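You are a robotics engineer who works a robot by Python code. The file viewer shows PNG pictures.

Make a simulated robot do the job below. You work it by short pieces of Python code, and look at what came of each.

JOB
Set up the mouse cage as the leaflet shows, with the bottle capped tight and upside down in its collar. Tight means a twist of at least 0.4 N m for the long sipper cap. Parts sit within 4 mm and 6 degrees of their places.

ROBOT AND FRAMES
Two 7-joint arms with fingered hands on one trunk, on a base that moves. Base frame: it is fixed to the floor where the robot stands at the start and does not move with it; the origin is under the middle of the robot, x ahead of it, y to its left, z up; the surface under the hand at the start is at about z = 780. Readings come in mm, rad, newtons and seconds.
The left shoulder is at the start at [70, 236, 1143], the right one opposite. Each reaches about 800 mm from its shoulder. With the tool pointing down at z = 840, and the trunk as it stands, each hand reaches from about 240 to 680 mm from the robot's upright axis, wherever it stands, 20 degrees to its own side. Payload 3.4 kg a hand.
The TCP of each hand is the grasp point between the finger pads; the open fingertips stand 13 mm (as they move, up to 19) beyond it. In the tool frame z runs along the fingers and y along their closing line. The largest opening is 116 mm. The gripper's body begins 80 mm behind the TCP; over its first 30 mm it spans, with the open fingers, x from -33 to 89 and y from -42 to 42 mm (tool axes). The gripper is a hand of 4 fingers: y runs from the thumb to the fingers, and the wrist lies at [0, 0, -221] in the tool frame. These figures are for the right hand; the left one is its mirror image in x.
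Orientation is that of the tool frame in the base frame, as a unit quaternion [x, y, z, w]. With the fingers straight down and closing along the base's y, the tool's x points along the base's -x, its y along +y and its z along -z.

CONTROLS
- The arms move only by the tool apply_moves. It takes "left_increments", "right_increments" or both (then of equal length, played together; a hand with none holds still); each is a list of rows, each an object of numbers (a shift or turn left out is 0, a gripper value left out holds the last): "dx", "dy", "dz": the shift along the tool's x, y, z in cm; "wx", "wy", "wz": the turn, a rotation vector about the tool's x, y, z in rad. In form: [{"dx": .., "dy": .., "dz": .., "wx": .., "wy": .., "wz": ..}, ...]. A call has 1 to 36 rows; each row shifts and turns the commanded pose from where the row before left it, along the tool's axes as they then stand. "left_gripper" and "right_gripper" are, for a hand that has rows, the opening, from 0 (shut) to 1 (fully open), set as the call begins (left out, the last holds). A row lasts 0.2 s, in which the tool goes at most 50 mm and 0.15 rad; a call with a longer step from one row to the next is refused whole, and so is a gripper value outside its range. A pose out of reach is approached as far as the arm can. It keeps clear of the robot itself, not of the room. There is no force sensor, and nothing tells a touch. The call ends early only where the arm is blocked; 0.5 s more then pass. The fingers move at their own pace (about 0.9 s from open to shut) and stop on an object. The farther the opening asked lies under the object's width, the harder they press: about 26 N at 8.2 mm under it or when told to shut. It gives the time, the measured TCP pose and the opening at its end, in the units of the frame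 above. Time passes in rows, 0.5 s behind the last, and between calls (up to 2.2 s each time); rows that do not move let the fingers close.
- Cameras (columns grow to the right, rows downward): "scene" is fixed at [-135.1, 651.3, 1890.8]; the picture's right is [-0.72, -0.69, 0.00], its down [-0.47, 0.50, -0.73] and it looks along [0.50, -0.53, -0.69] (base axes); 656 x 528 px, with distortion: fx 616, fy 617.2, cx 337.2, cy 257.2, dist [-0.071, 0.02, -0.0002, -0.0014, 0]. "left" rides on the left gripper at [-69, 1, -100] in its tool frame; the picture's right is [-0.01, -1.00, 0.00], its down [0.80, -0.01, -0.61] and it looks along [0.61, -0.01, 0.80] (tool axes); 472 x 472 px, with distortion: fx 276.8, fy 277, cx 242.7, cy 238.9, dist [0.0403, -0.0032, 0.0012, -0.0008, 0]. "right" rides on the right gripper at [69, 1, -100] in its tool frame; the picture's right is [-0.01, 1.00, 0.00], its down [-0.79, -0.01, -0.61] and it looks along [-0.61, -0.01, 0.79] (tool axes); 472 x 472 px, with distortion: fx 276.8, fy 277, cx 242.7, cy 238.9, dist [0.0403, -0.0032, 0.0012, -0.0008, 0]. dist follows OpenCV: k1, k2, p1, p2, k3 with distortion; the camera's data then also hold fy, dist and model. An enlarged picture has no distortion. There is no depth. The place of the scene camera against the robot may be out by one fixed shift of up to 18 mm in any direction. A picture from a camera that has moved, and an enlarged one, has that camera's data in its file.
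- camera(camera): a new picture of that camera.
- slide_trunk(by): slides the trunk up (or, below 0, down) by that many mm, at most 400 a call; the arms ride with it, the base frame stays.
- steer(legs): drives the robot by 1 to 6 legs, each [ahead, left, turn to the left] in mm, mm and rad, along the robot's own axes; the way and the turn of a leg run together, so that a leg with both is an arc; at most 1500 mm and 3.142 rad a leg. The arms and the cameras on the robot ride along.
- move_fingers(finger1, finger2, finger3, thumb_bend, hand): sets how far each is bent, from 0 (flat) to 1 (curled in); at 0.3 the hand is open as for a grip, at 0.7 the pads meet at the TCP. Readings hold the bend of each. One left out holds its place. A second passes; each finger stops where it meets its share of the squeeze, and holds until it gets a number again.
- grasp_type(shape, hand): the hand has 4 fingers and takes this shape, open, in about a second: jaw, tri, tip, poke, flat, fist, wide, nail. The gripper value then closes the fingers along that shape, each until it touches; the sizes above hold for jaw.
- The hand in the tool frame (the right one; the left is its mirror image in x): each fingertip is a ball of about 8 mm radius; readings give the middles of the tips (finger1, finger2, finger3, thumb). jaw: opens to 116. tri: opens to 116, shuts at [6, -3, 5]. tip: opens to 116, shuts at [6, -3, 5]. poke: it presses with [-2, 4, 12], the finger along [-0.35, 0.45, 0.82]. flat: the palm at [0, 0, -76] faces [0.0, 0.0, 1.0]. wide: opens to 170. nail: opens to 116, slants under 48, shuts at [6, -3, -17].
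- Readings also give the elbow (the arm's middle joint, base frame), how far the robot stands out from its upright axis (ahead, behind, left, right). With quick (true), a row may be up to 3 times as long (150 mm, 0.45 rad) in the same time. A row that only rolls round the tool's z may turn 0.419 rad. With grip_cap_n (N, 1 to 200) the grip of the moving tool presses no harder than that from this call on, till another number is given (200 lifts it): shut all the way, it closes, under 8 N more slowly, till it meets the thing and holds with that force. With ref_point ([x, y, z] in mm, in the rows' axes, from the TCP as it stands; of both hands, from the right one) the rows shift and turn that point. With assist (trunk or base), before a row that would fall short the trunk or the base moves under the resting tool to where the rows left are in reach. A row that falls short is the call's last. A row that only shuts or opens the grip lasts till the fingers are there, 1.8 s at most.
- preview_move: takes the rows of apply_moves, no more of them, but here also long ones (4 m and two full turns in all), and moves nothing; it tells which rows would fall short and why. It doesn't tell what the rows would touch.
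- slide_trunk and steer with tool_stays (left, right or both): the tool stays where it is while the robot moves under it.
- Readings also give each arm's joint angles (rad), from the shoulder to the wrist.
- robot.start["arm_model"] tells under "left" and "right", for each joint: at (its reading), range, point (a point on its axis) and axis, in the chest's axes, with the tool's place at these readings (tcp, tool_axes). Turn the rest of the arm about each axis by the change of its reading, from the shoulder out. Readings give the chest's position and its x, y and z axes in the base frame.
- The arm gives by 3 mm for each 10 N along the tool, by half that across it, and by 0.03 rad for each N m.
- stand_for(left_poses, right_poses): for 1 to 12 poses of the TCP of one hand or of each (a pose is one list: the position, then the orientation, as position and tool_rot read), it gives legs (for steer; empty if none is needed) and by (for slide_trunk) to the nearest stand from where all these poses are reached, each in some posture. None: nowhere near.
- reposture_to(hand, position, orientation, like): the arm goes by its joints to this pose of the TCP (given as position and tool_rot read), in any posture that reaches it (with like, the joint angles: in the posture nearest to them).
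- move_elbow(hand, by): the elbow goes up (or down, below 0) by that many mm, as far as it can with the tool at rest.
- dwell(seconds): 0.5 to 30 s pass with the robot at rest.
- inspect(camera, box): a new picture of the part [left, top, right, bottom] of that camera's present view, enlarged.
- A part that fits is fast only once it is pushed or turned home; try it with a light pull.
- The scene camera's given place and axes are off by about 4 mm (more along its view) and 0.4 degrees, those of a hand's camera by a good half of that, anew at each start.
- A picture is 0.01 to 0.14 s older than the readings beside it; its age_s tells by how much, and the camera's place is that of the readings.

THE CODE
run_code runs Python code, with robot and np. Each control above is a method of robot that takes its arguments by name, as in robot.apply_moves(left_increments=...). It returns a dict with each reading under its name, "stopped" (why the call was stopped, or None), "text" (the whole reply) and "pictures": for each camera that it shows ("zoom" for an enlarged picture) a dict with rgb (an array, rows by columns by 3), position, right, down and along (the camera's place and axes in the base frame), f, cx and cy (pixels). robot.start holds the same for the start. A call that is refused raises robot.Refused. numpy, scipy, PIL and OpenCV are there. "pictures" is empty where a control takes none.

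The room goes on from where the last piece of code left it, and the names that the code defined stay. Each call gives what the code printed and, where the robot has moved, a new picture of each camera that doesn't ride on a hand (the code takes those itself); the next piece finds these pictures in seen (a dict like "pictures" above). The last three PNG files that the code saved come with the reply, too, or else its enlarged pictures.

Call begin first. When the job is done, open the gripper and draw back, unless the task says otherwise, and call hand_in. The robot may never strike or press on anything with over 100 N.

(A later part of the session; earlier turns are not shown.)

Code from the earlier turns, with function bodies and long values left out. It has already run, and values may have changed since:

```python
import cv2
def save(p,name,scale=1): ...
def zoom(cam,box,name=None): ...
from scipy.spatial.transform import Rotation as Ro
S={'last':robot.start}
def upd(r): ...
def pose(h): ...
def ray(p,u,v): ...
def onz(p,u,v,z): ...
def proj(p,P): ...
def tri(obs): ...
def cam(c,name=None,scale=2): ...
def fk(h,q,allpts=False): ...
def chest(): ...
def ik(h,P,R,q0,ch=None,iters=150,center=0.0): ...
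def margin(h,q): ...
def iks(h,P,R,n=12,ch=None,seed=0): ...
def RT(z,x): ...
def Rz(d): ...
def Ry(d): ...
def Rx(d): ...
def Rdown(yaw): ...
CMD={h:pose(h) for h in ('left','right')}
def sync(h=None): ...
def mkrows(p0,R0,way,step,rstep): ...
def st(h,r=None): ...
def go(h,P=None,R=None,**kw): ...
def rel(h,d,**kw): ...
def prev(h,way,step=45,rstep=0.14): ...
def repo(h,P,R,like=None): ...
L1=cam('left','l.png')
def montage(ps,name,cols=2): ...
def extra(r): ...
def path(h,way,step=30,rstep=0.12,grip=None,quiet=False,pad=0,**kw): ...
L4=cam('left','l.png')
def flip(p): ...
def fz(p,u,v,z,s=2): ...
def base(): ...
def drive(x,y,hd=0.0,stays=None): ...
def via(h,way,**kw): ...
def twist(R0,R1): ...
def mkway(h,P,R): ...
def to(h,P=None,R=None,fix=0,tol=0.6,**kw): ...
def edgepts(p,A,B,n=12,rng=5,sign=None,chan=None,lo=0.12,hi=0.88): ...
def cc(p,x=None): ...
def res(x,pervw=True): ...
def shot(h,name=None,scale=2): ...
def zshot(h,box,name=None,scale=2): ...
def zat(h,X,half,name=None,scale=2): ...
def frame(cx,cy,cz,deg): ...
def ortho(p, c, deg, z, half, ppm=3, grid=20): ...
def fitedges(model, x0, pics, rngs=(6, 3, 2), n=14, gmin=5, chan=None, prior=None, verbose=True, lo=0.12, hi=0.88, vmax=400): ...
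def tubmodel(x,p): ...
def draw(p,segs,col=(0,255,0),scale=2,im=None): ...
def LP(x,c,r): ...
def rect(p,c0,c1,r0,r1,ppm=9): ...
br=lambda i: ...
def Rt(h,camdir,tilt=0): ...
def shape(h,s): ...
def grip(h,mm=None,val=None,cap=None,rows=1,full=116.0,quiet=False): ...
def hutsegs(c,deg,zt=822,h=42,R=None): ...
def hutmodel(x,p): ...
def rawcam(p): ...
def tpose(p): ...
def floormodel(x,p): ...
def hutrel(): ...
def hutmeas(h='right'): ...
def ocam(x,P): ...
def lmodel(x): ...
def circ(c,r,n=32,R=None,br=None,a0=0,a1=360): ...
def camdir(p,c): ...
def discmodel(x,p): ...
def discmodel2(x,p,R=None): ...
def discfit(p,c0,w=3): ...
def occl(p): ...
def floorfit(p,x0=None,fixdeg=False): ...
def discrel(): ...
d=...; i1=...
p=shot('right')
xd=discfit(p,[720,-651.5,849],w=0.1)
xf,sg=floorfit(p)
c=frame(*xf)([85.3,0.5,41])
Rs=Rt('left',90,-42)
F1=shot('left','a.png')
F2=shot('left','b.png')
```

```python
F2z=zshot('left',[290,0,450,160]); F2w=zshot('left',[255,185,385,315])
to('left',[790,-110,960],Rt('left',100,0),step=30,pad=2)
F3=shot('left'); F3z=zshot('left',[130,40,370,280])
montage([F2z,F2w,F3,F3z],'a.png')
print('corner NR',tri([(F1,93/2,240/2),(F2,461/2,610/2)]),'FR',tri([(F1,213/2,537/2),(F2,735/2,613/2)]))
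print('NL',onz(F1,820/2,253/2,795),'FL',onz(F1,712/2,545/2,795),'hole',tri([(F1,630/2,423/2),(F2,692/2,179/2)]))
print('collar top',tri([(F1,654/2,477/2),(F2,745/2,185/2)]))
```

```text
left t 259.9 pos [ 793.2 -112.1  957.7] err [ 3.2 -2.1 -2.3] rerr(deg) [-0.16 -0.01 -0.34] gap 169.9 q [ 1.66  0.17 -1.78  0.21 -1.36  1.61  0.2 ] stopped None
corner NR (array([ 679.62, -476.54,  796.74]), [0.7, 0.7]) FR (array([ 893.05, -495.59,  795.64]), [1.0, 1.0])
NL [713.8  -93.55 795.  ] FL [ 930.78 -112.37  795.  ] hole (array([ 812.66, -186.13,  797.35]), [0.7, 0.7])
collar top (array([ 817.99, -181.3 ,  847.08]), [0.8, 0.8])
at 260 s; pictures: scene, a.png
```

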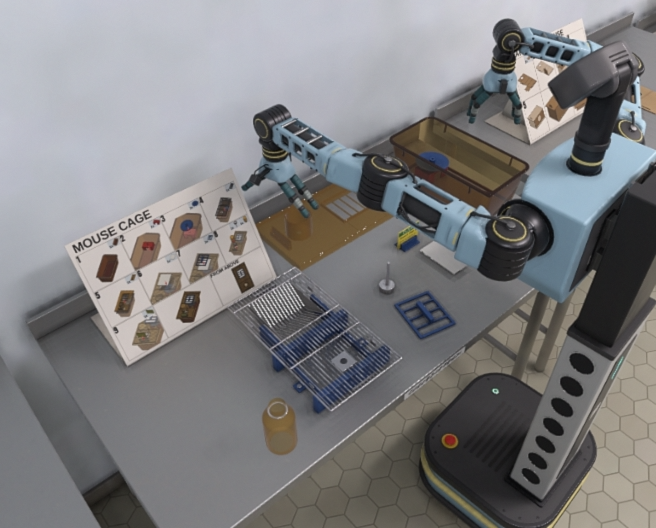

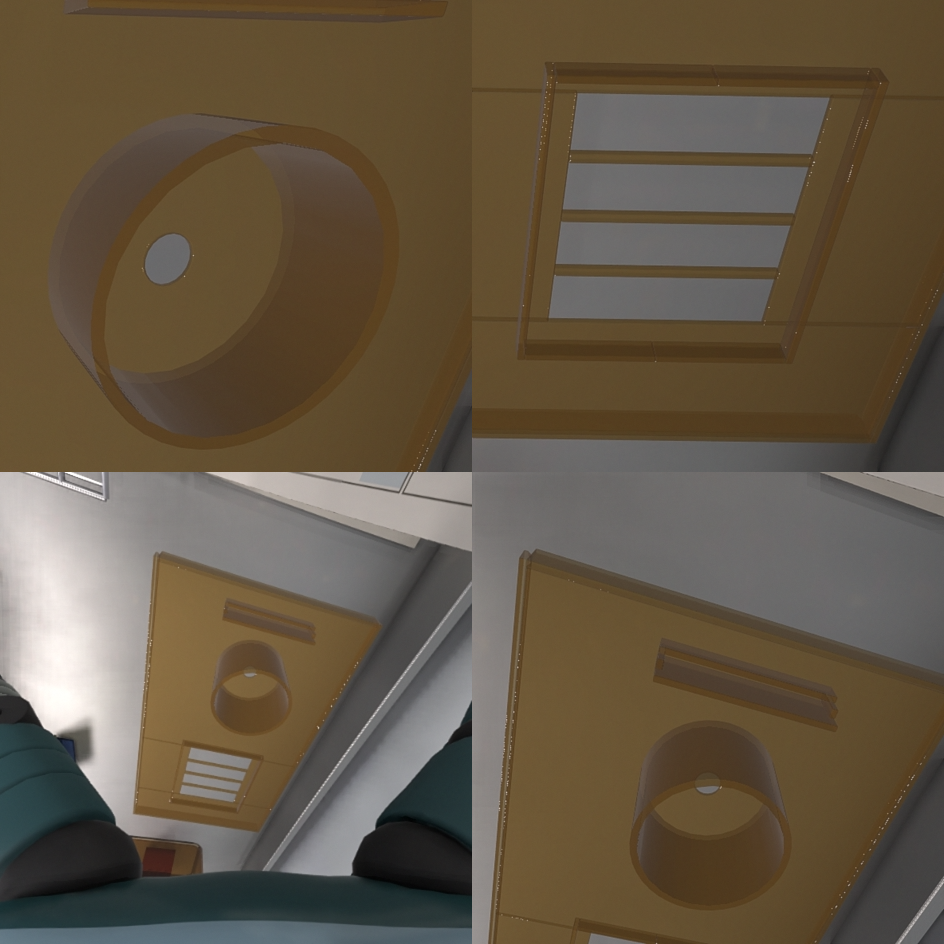

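```python
to('left',[700,-250,970],Rt('left',90,0),step=40)
shape('left','jaw')
to('left',[690,-440,900],Rt('left',87,-50),step=30)
to('left',[690,-440,840],Rt('left',87,-50),step=15,pad=2)
V1=shot('left'); V1z=zat('left',[720,-651,835],55)
montage([flip(V1),flip(V1z)],'a.png')
save(np.clip(flip(V1z)*2.0,0,255).astype(np.uint8),'b.png',2)
print(proj(V1z,[[720,-651,z] for z in (782.5,824.5,828,848.5)]))
```

```text
left t 261.8 pos [ 698.3 -250.4  971.4] err [-1.7 -0.4  1.4] rerr(deg) [0. 0. 0.] gap 169.9 q [ 1.77  0.47 -1.72  1.28 -1.39  1.56  0.81] stopped None
left t 264.7 pos [ 690.1 -438.5  900.9] err [0.1 1.5 0.9] rerr(deg) [0.03 0.04 0.21] gap 115.6 q [ 1.27  0.39 -1.41  1.2  -1.1   0.97  0.49] stopped None
left t 266.3 pos [ 689.4 -441.9  839. ] err [-0.6 -1.9 -1. ] rerr(deg) [-0.12  0.05 -0.15] gap 115.6 q [ 1.16  0.32 -1.41  1.06 -1.1   0.94  0.34] stopped None
[[237.28  47.16]
 [236.76 198.18]
 [236.71 210.84]
 [236.46 285.23]]
at 266 s; pictures: scene, a.png, b.png
```

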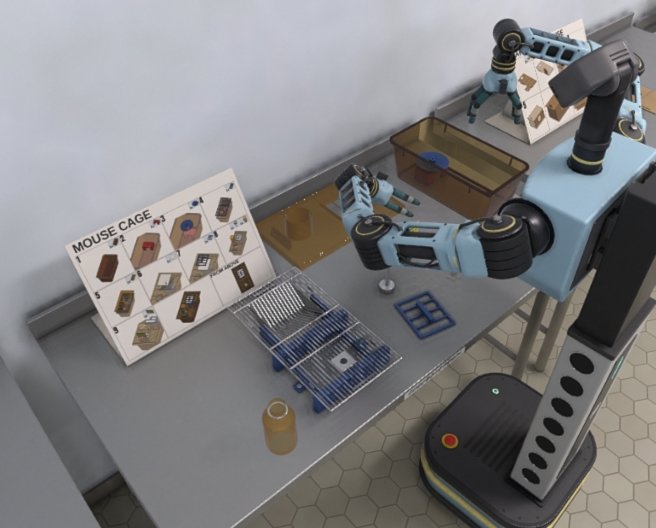

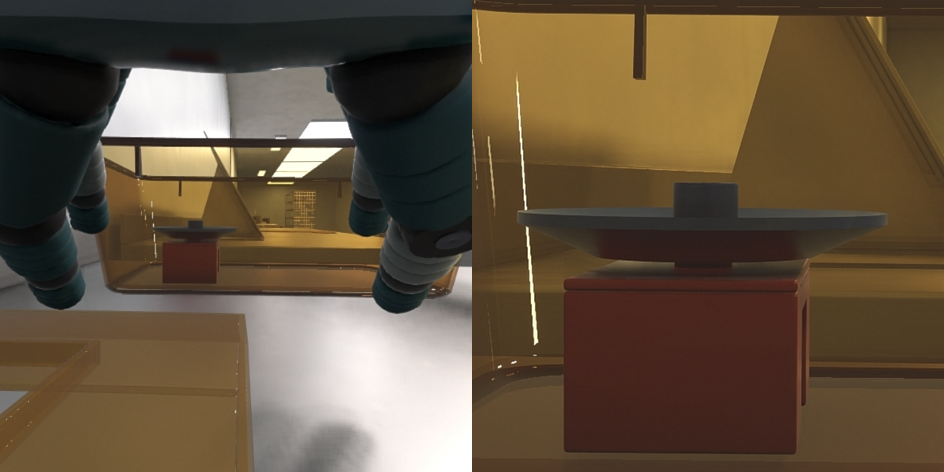

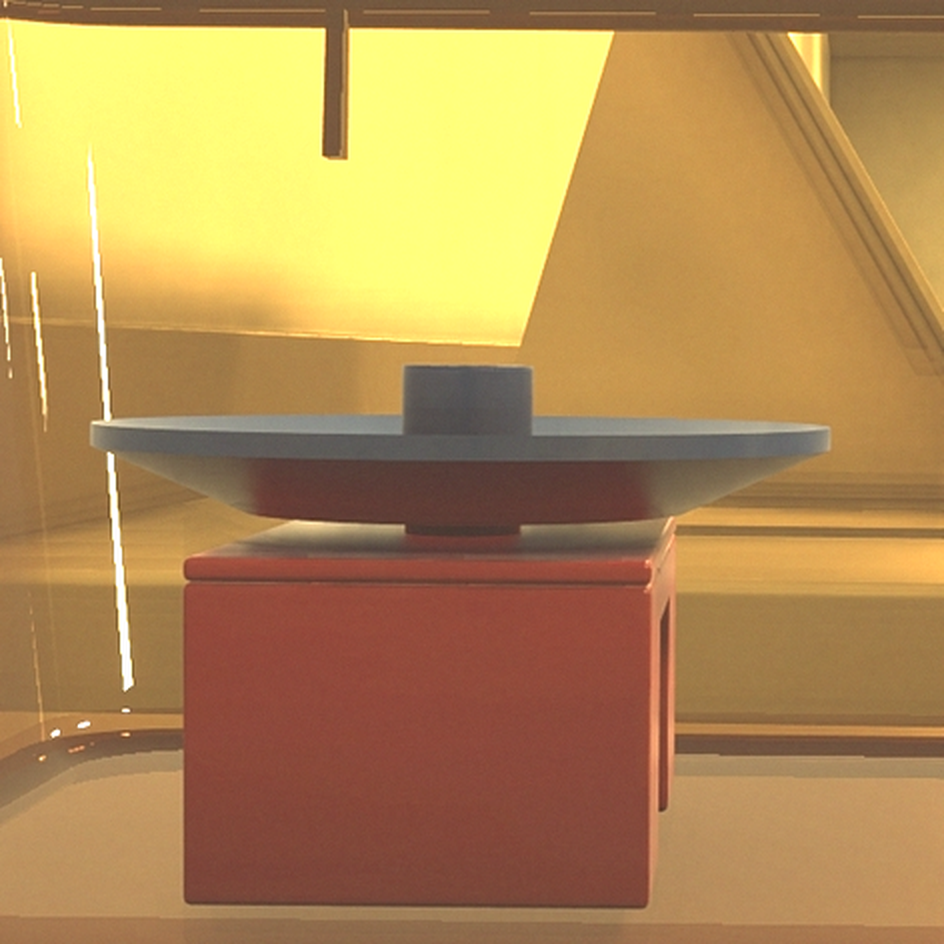

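```python
via('left',[([690,-430,920],Rt('left',87,-50)),([600,-250,1020],Rt('left',60,0)),([520,-150,1040],Rt('left',0,0))],step=40)
to('right',[520,-620,1040],Rt('right',0,0),step=40)
drive(70,95,np.radians(-5))
LF=frame(528,55,0,-5.1)
shape('left','wide'); shape('right','wide')
to('left',LF([70,90,960]),Rt('left',20,0),step=40,pad=2)
W1=shot('left','a.png')
to('left',LF([0,250,1020]),Rt('left',0,0),step=40)
to('right',LF([70,-70,960]),Rt('right',-50,0),step=40,pad=2)
W2=shot('right','b.png')
```

```text
left t 271.0 pos [ 520.2 -147.9 1039.5] err [ 0.2  2.1 -0.5] rerr(deg) [ 0.23 -0.23 -0.  ] gap 115.6 q [ 1.86  1.15 -1.47  2.14 -1.28  1.8  -0.53] stopped None
right t 273.2 pos [ 518.1 -619.9 1038.2] err [-1.9  0.1 -1.8] rerr(deg) [-0.23  0.11 -0.11] gap 106.3 q [ 1.9   1.15 -1.53  2.14 -1.27  1.78 -0.55] stopped None
base [68.9  91.2  -0.09] stopped None {} out [475.0, 263.0, 539.0, 538.0]
left [ 467.4  291.8 1039.1]
right [ 427.9 -179.1 1040.2]
left t 280.6 pos [605.6 136.8 957.6] err [-0.12 -1.62 -2.4 ] rerr(deg) [-0.15  0.21 -0.3 ] gap 165.0 q [ 1.67  0.44 -1.6   1.39 -1.49  1.6  -0.19] stopped None
left t 282.2 pos [ 549.1  303.2 1021.7] err [-1.12 -0.81  1.7 ] rerr(deg) [-0.11 -0.46  0.46] gap 164.9 q [ 1.81  1.02 -1.54  1.83 -1.4   1.76 -0.66] stopped None
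right t 285.3 pos [591.9 -21.  959.9] err [ 0.4  -0.05 -0.1 ] rerr(deg) [-0.1   0.05 -0.16] gap 167.0 q [ 1.72  0.34 -1.66  1.33 -1.43  1.56  0.2 ] stopped None
at 285 s; pictures: scene, a.png, b.png
```

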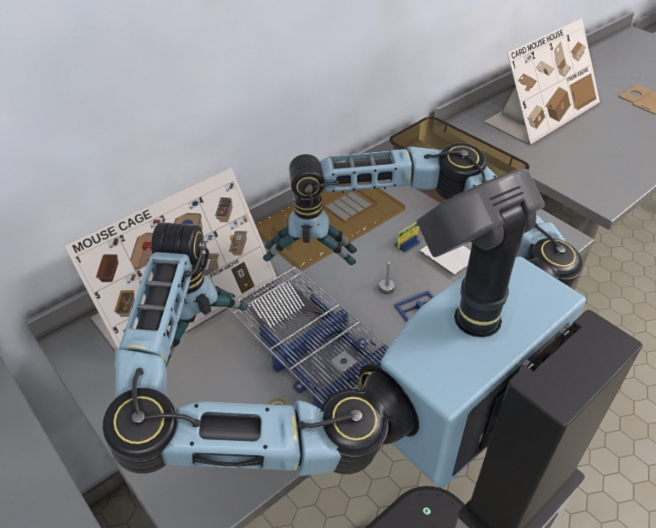

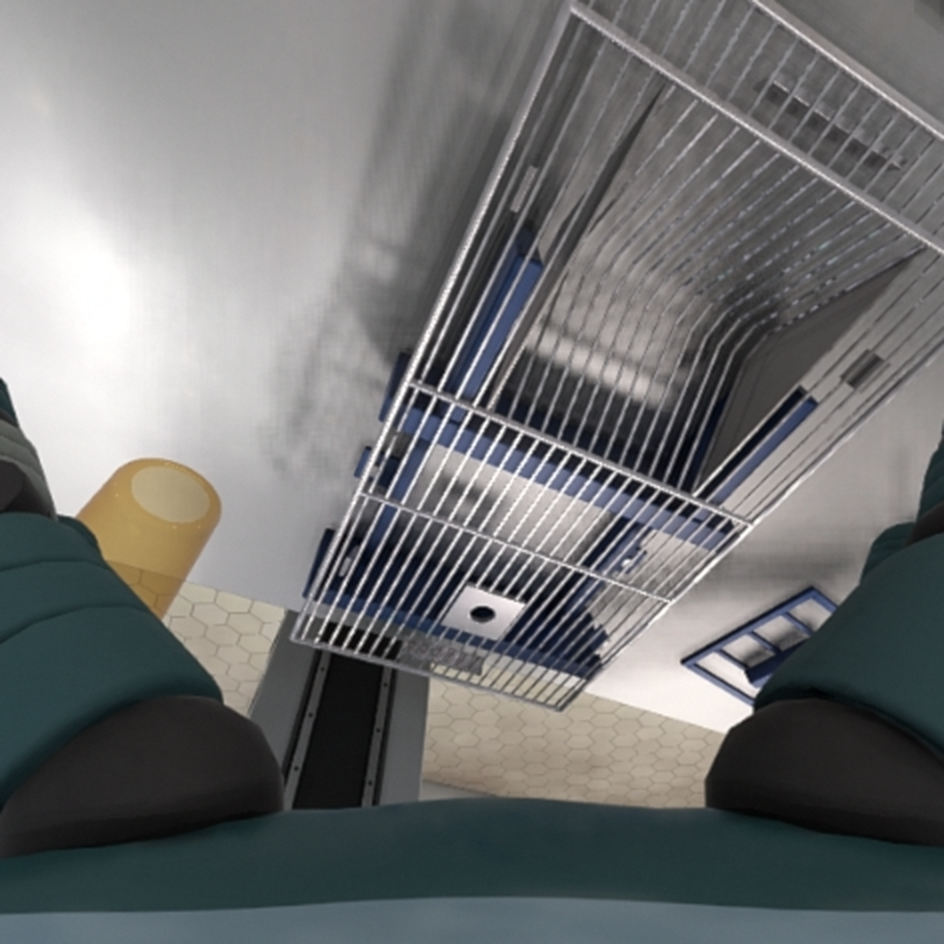

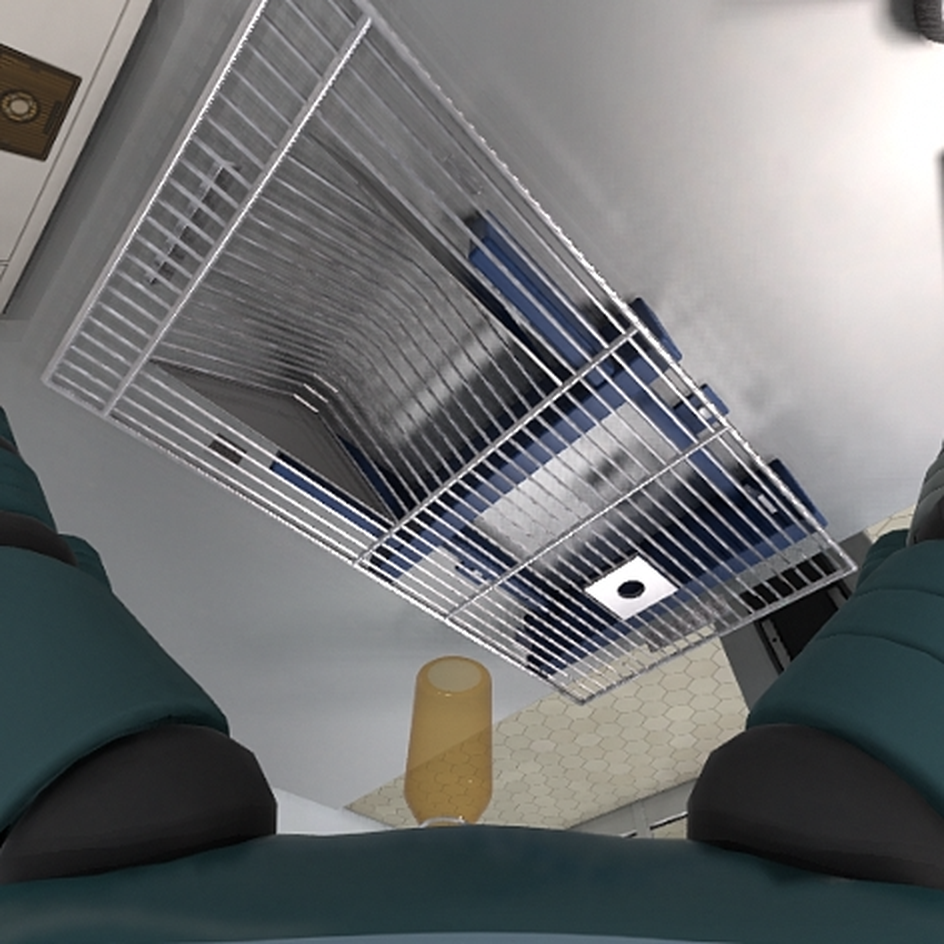

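```python
h2=lambda p,u,v:(p,u/2-0.25,v/2-0.25)
F={'nearL':[h2(W1,294,638),h2(W2,582,702)],'nearR':[h2(W1,560,709),h2(W2,855,569)],'barL':[h2(W1,408,382),h2(W2,357,564)],'barR':[h2(W1,751,524),h2(W2,642,325)],
'bar2L':[h2(W1,574,8),h2(W2,104,415)],'hole':[h2(W1,482,614),h2(W2,631,589)],'farL':[h2(W2,45,379),h2(L4,759,527),h2(L1,580,408)],'bar0L':[h2(W1,361,490),h2(W2,448,617)],'bar0R':[h2(W1,670,601),h2(W2,731,428)],
'hopL':[h2(W1,668,80),h2(W2,147,360)],'hopR':[h2(W1,925,250),h2(W2,310,118)]}
WP={}
for k,v in F.items(): WP[k],e=tri(v); print(k,WP[k],e,(WP[k]-[528,55,0])@Rz(-5.1))
W2z=zshot('right',[10,120,220,300]); W2z2=zshot('right',[130,20,340,200])
montage([ortho(p,(528,55),-5.1,832.5,(200,115),3,grid=20) for p in (W1,W2)],'a.png',2)
montage([cv2.resize(z['rgb'],None,fx=2,fy=2,interpolation=cv2.INTER_CUBIC) for z in (W2z,W2z2)],'b.png')
```

```text
nearL [342.27 171.59 829.81] [0.0, 0.0] [-195.36   99.61  829.81]
nearR [324.07 -27.95 830.95] [0.7, 0.7] [-195.75 -100.75  830.95]
barL [546.83 152.7  830.21] [0.7, 0.7] [ 10.07  98.99 830.21]
barR [528.6  -47.82 829.84] [0.3, 0.3] [   9.74 -102.36  829.84]
bar2L [688.46 138.91 833.23] [0.3, 0.3] [152.37  97.84 833.23]
hole [408.44  65.29 831.83] [0.1, 0.1] [-120.     -0.38  831.83]
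farL [714.17 137.65 831.18] [0.4, 1.4, 1.3] [178.08  98.87 831.18]
bar0L [476.19 158.68 828.52] [0.8, 0.8] [-60.82  98.67 828.52]
bar0R [457.13 -40.84 829.99] [0.8, 0.8] [ -62.06 -101.76  829.99]
hopL [683.73 101.55 830.  ] [0.1, 0.1] [150.98  60.21 830.  ]
hopR [671.94 -22.91 827.34] [0.6, 0.6] [150.29 -64.8  827.34]
at 285 s; pictures: a.png, b.png
```

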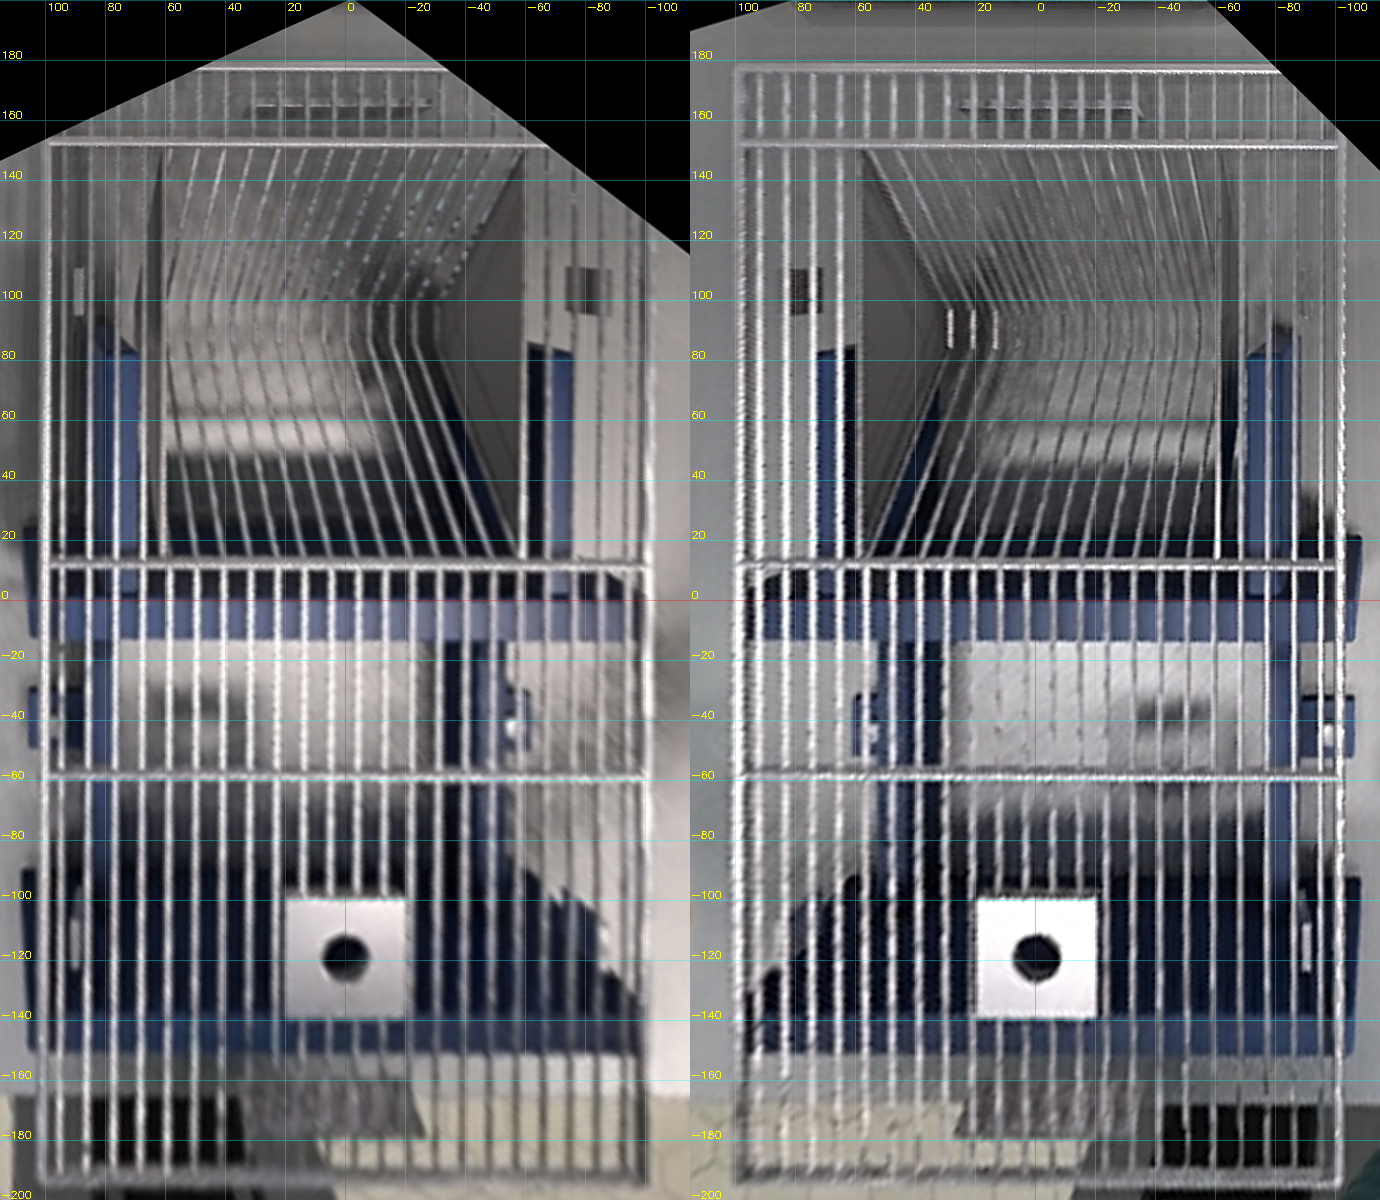

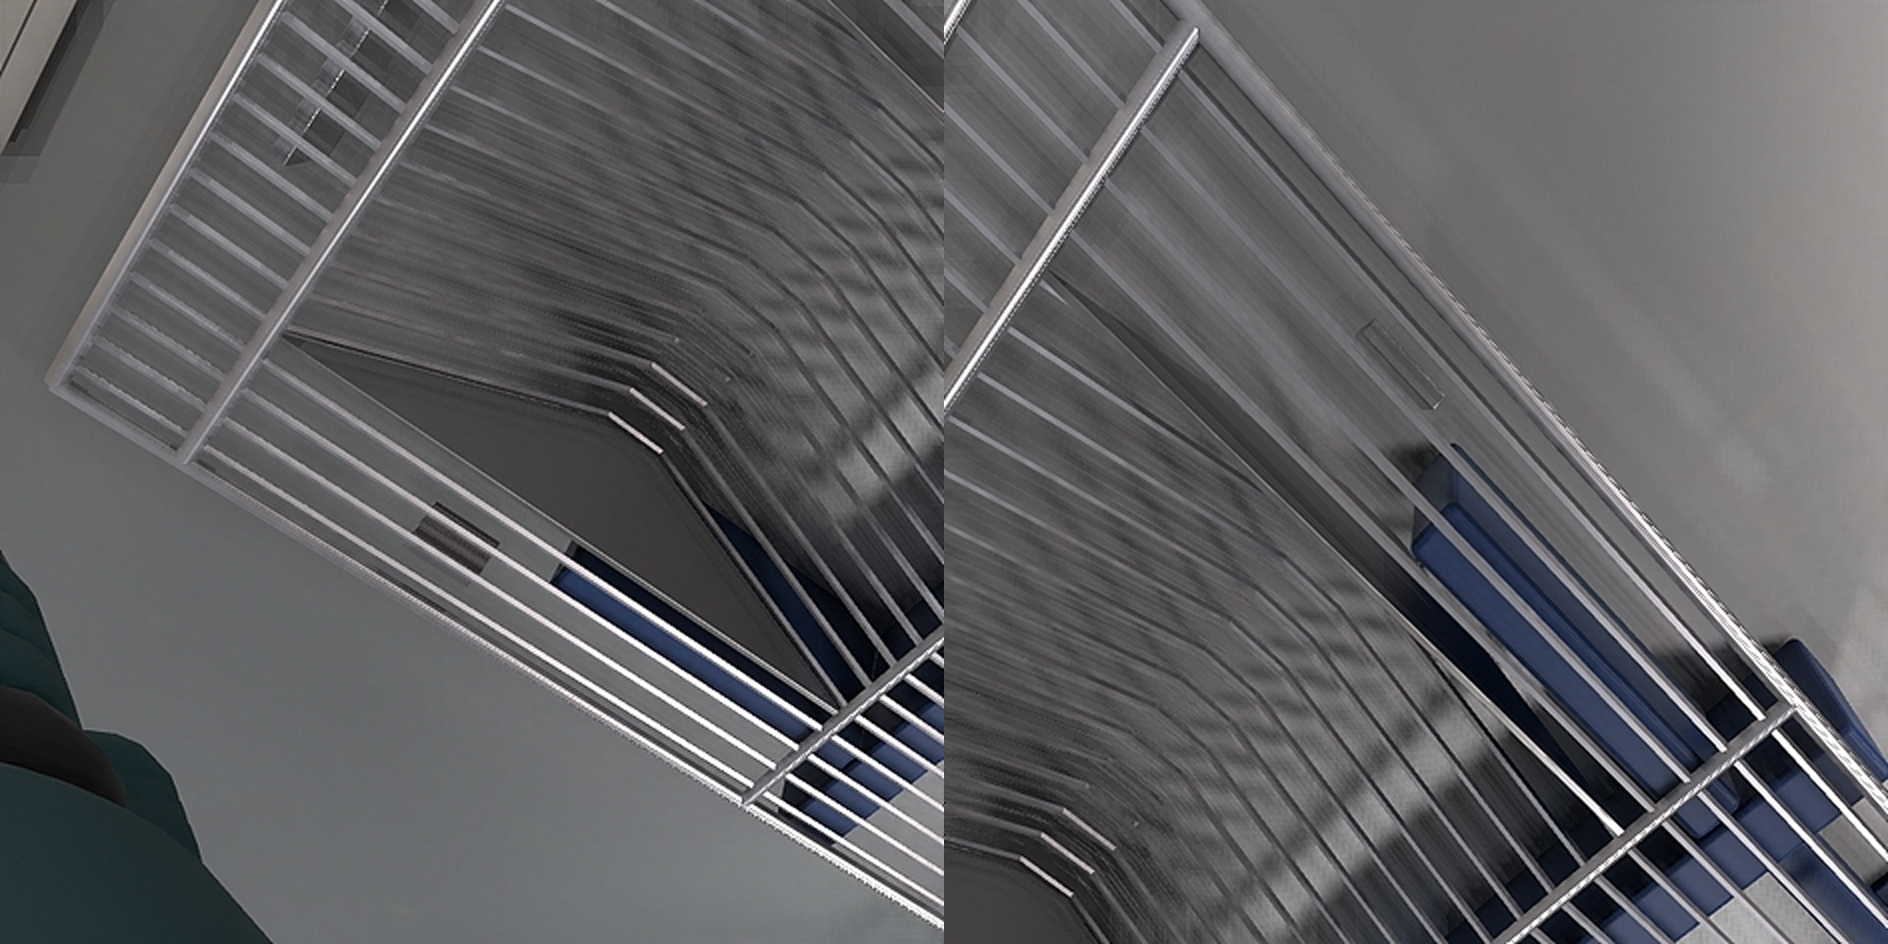

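```python
LC=LF([-9,-0.8,830.2]); LF=frame(LC[0],LC[1],0,-5.15); print(LC)
def both(PL,RL,PR,RR,step=20,rstep=0.08,pad=1,gl=None,gr=None,n=None,quiet=False,**kw):
    T={'left':(np.array(PL,float),RL),'right':(np.array(PR,float),RR)}
    if n is None:
        n=max(max(1,int(np.ceil(np.linalg.norm(T[h][0]-CMD[h][0])/step)),int(np.ceil(np.linalg.norm(Ro.from_matrix(CMD[h][1].T@T[h][1]).as_rotvec())/rstep))) for h in T)
    W={}
    for h in T:
        p0,R0=CMD[h]; rv=Ro.from_matrix(R0.T@T[h][1]).as_rotvec()
        W[h]=[(p0+(T[h][0]-p0)*k/n,R0@Ro.from_rotvec(rv*k/n).as_matrix()) for k in range(1,n+1)]
    return play(W,pad,gl,gr,quiet,**kw)
def play(W,pad=1,gl=None,gr=None,quiet=False,preview=False,**kw):
    rows={h:mkrows(*CMD[h],W[h],1e4,10)[0]+[dict(dx=0.0)]*pad for h in W}
    if preview:
        print(robot.preview_move(left_increments=rows['left'][:36],right_increments=rows['right'][:36])['text']); return
    for i in range(0,len(rows['left']),36):
        a=dict(left_increments=rows['left'][i:i+36],right_increments=rows['right'][i:i+36])
        if gl is not None: a['left_gripper']=float(gl)
        if gr is not None: a['right_gripper']=float(gr)
        r=upd(robot.apply_moves(**a,**kw)); ex=extra(r)
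        if ex: print('EXTRA',ex)
        if r['stopped'] or any('out of reach' in k for k in ex):
            print('STOPPED',r['stopped']); st('left'); st('right'); sync(); raise RuntimeError('move ended short')
    for h in W: CMD[h]=W[h][-1]
    if not quiet: st('left'); st('right')
def rigid(d,deg=0,c=None,step=15,dstep=2.0,ease=True,**kw):
    d=np.array(d,float); c=(CMD['left'][0]+CMD['right'][0])/2 if c is None else np.array(c,float)
    n=max(1,int(np.ceil(np.linalg.norm(d)/step)),int(np.ceil(abs(deg)/dstep)))
    if ease and n>2: n=int(np.ceil(n*1.4)); fs=(1-np.cos(np.pi*np.arange(1,n+1)/n))/2
    else: fs=np.arange(1,n+1)/n
    W={h:[(c+d*f+Rz(deg*f)@(CMD[h][0]-c),Rz(deg*f)@CMD[h][1]) for f in fs] for h in CMD}
    return play(W,**kw)
shape('left','jaw'); shape('right','jaw')
GL,GR=LF([65,81,832.2]),LF([65,-81,832.2]); RL,RR=Rt('left',-5.15),Rt('right',174.85)
to('right',GR+[0,0,110],RR,step=40,rstep=0.14,grip=66/116)
to('left',GL+[0,0,110],RL,step=40,grip=66/116)
sync(); both(GL+[0,0,40],RL,GR+[0,0,40],RR,pad=2)
def lidsegs(c,R):
    L=lambda *a: np.array(c)+R@np.array(a,float)
    E=[(L(-185,100,0),L(185,100,0)),(L(-185,-100,0),L(185,-100,0)),(L(185,100,0),L(185,-100,0)),(L(-185,100,0),L(-185,-100,0))]
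    E+=[(L(x,100,1.5),L(x,-100,1.5)) for x in (19.5,160.5,-51.5)]+[(L(20,y,0),L(160,y,0)) for y in (60.5,-60.5)]
    return E+[(a,b) for a,b,_ in circ(L(-111,0,1.5),8,12,R)]
pl,pr=shot('left'),shot('right')
montage([draw(p,lidsegs(LC,Rz(-5.15))) for p in (pl,pr)],'a.png')
```

```text
[518.96  55.   830.2 ]
right t 291.0 pos [577.7 -31.1 942. ] err [ 1.27  0.4  -0.2 ] rerr(deg) [-0.11  0.12 -0.35] gap 65.8 q [ 1.77  0.41 -1.77  1.45 -1.38  1.47  2.59] stopped None
left t 293.3 pos [589.  128.4 941.2] err [-1.97 -1.44 -1.  ] rerr(deg) [ 0.12  0.22 -0.12] gap 64.7 q [ 1.64  0.44 -1.6   1.46 -1.51  1.58 -0.55] stopped None
left t 295.6 pos [591.4 130.4 872.2] err [0.43 0.56 0.  ] rerr(deg) [ 0.1  -0.35 -0.01] gap 65.0 q [ 1.53  0.44 -1.66  1.45 -1.6   1.46 -0.56] stopped None
right t 295.6 pos [576.9 -30.5 871.3] err [ 0.47  1.   -0.9 ] rerr(deg) [ 0.01  0.11 -0.12] gap 65.8 q [ 1.67  0.38 -1.86  1.44 -1.44  1.34  2.6 ] stopped None
at 296 s; pictures: scene, a.png
```

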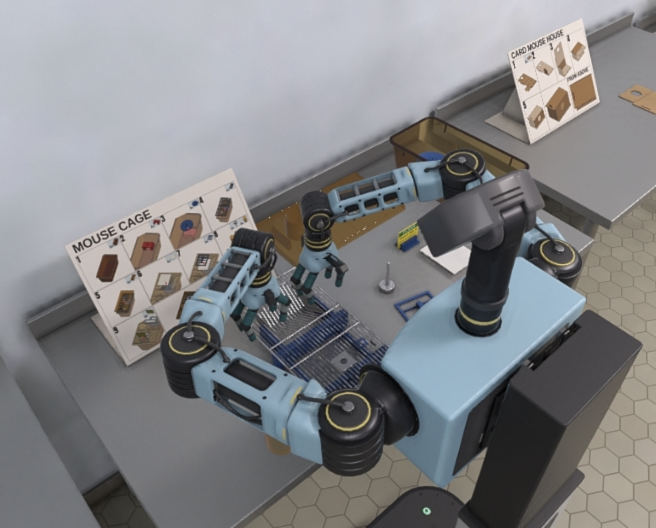

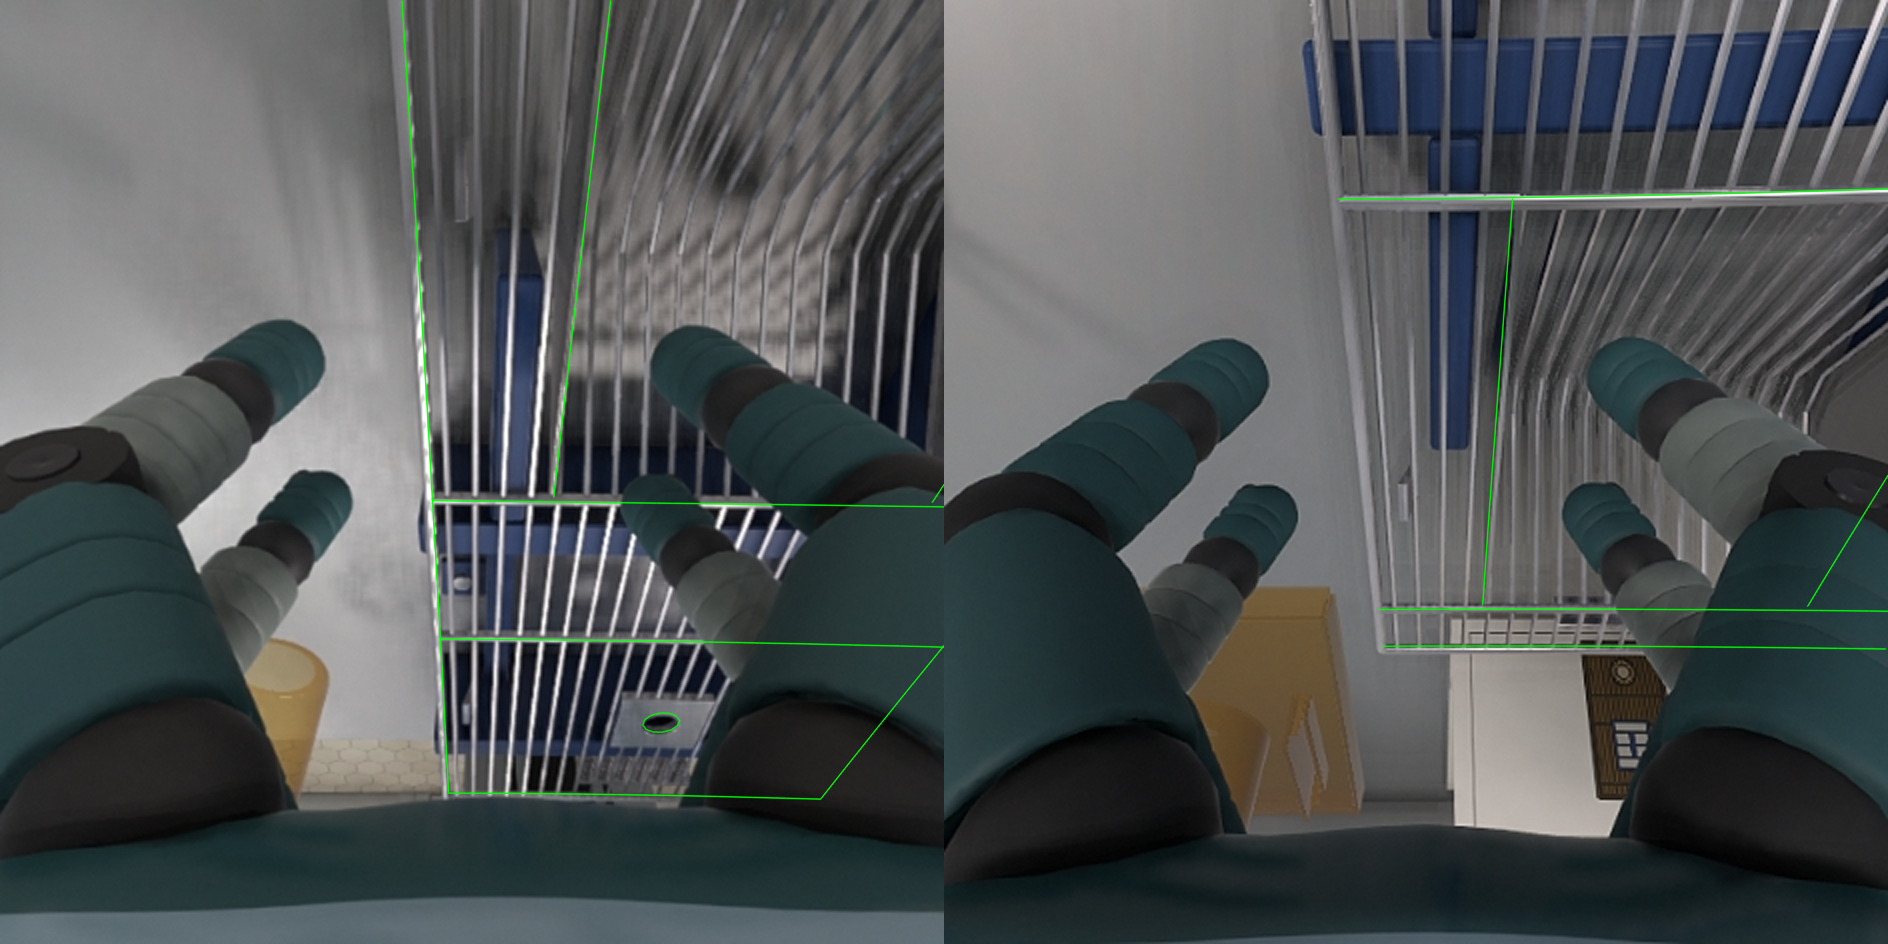

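```python
both(GL+[0,0,0.6],RL,GR+[0,0,0.6],RR,step=8,pad=2)
pl0,pr0=shot('left'),shot('right')
r=upd(robot.apply_moves(left_increments=[dict(dx=0.0)]*5,right_increments=[dict(dx=0.0)]*5,left_gripper=0.0,right_gripper=0.0,grip_cap_n=22))
for h in CMD: print(h,r[h+'_finger_gap'],r[h+'_fingertips'],r[h+'_position'])
pl,pr=shot('left'),shot('right')
montage([draw(p,lidsegs(LC,Rz(-5.15))) for p in (pl,pr)],'a.png')
zoom('scene',[220,230,380,360],'b.png')
```

```text
left t 297.4 pos [592.8 129.5 832. ] err [ 1.83 -0.34 -0.8 ] rerr(deg) [ 0.1  -0.35 -0.01] gap 65.0 q [ 1.46  0.42 -1.69  1.41 -1.65  1.39 -0.57] stopped None
right t 297.4 pos [576.7 -31.6 832.3] err [ 0.27 -0.1  -0.5 ] rerr(deg) [ 0.23  0.1  -0.12] gap 65.7 q [ 1.6   0.36 -1.89  1.4  -1.49  1.27  2.59] stopped None
left 35.9 [[-19.4, 23.5, 3.7], [19.1, 22.6, 5.2], [19.3, -24.6, 3.3], [-18.7, -24.3, 2.3]] [591.6, 129.4, 831.6]
right 37.0 [[18.9, 24.3, 3.5], [-18.8, 25.3, 3.8], [-19.3, -24.9, 3.5], [18.9, -25.6, 4.3]] [576.4, -30.0, 831.7]
at 300 s; pictures: scene, a.png, b.png
```

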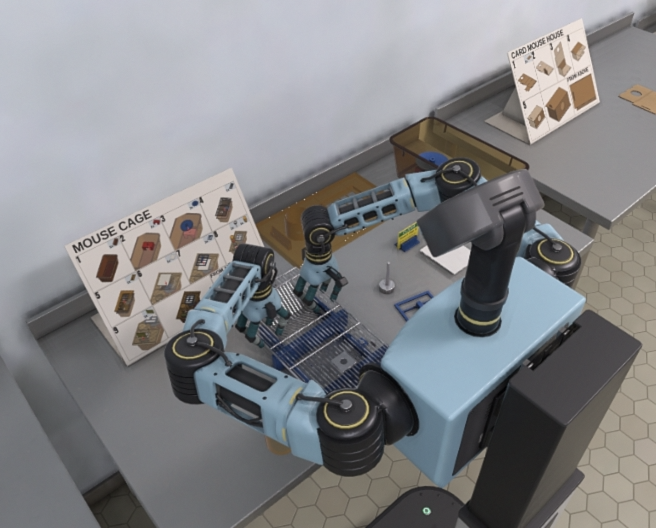

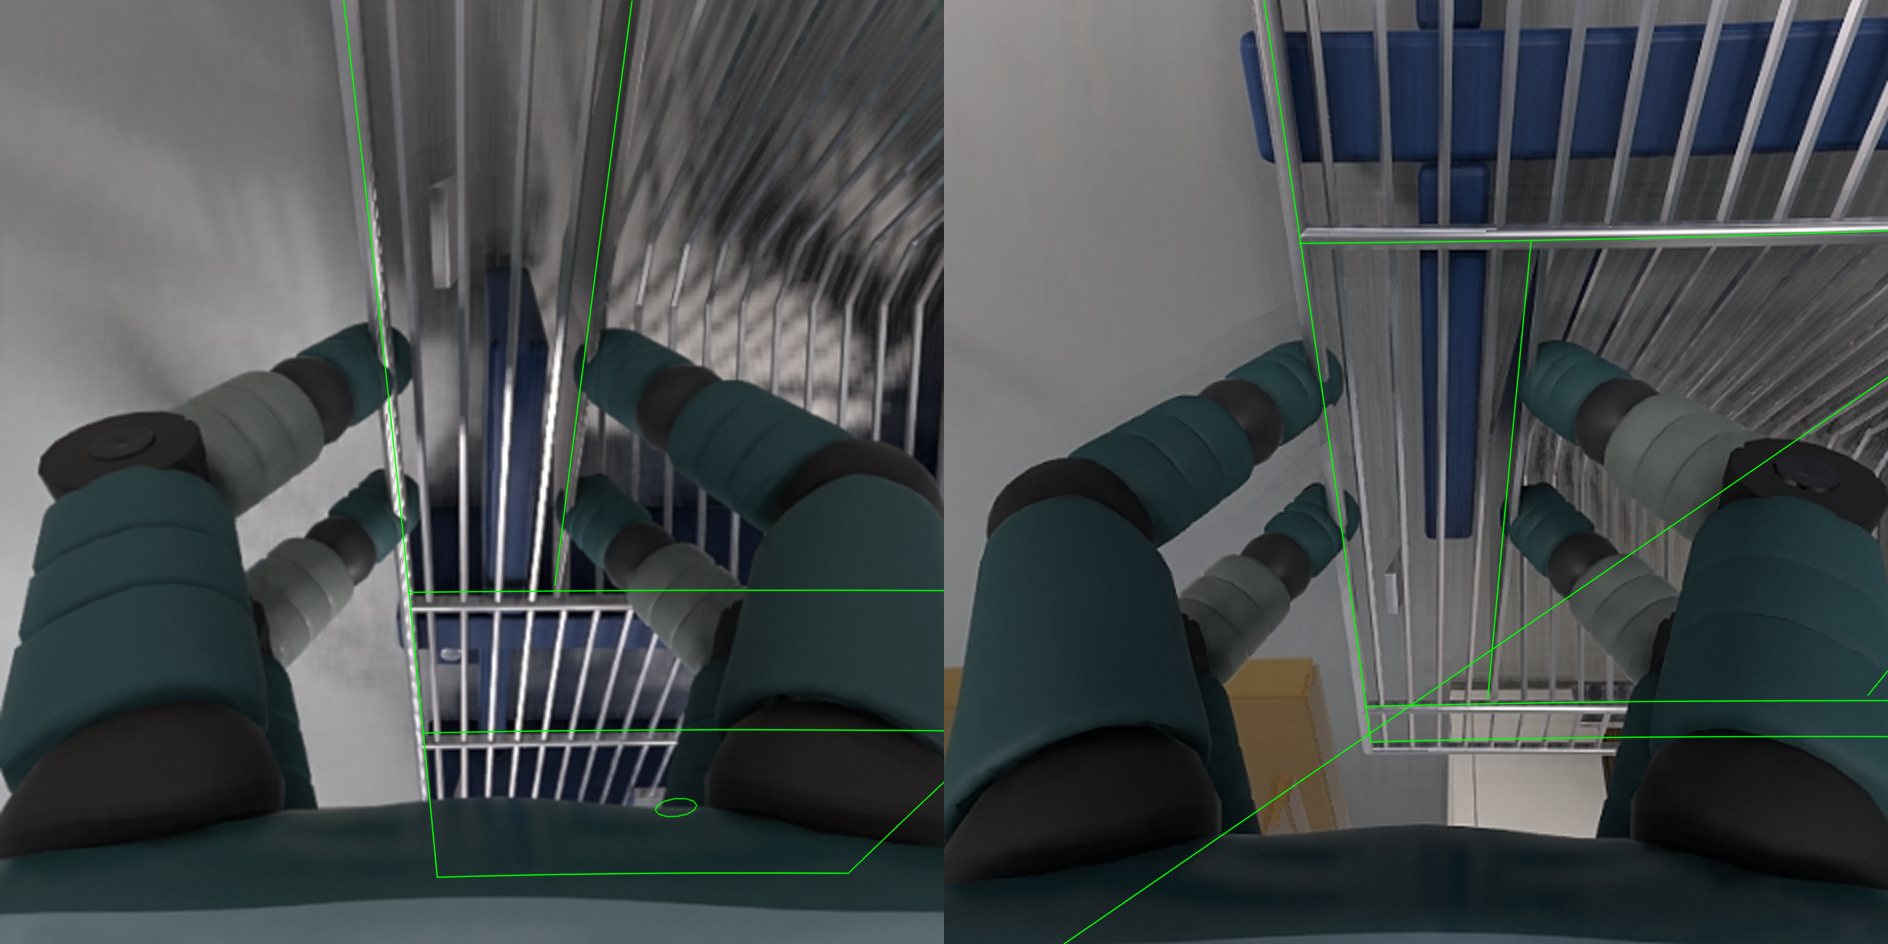

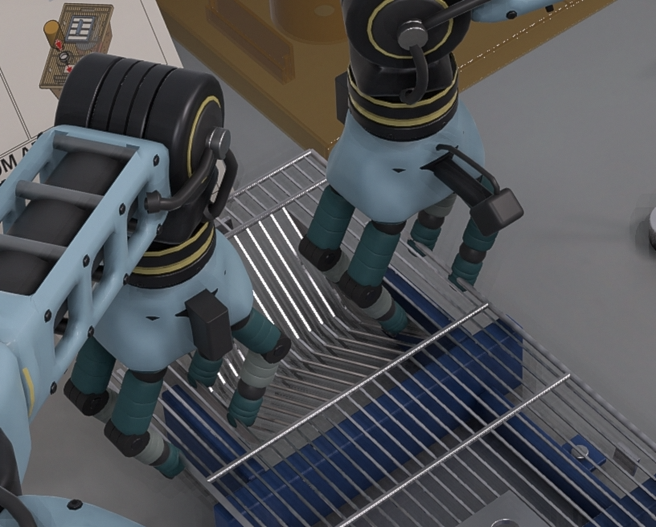

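```python
def draw(p,segs,col=(0,255,0),scale=2,im=None):
    if im is None: im=cv2.resize(p['rgb'],None,fx=scale,fy=scale,interpolation=cv2.INTER_CUBIC)
    for s in segs:
        if s is None: continue
        A,B=np.array(s[0],float),np.array(s[1],float); n=max(2,int(np.linalg.norm(B-A)/4)); X=A+(B-A)*np.linspace(0,1,n)[:,None]; D=X-p['position']
        X=X[(D@p['along'])>0.5*np.linalg.norm(D,axis=1)]
        if len(X)<2: continue
        uv=(proj(p,X)+0.5)*scale-0.5
        cv2.polylines(im,[np.round(uv*8).astype(np.int32)],False,col,1,cv2.LINE_AA,3)
    return im
rigid([0,0,25],step=5,pad=3)
for h in CMD: print(h,S['last'][h+'_finger_gap'])
pl,pr=shot('left'),shot('right')
montage([draw(p,lidsegs(LC+[0,0,25],Rz(-5.15))) for p in (pl,pr)],'a.png')
zoom('scene',[215,240,425,410],'b.png')
```

```text
left t 301.9 pos [592.5 127.4 857.6] err [ 1.53 -2.44 -0.2 ] rerr(deg) [-1.16 -0.29 -0.01] gap 35.9 q [ 1.5   0.45 -1.66  1.45 -1.62  1.42 -0.57] stopped None
right t 301.9 pos [575.7 -29.4 856.4] err [-0.73  2.1  -1.4 ] rerr(deg) [ 1.14 -0.17  0.11] gap 37.0 q [ 1.64  0.39 -1.86  1.44 -1.46  1.3   2.6 ] stopped None
left 35.9
right 37.0
at 302 s; pictures: scene, a.png, b.png
```

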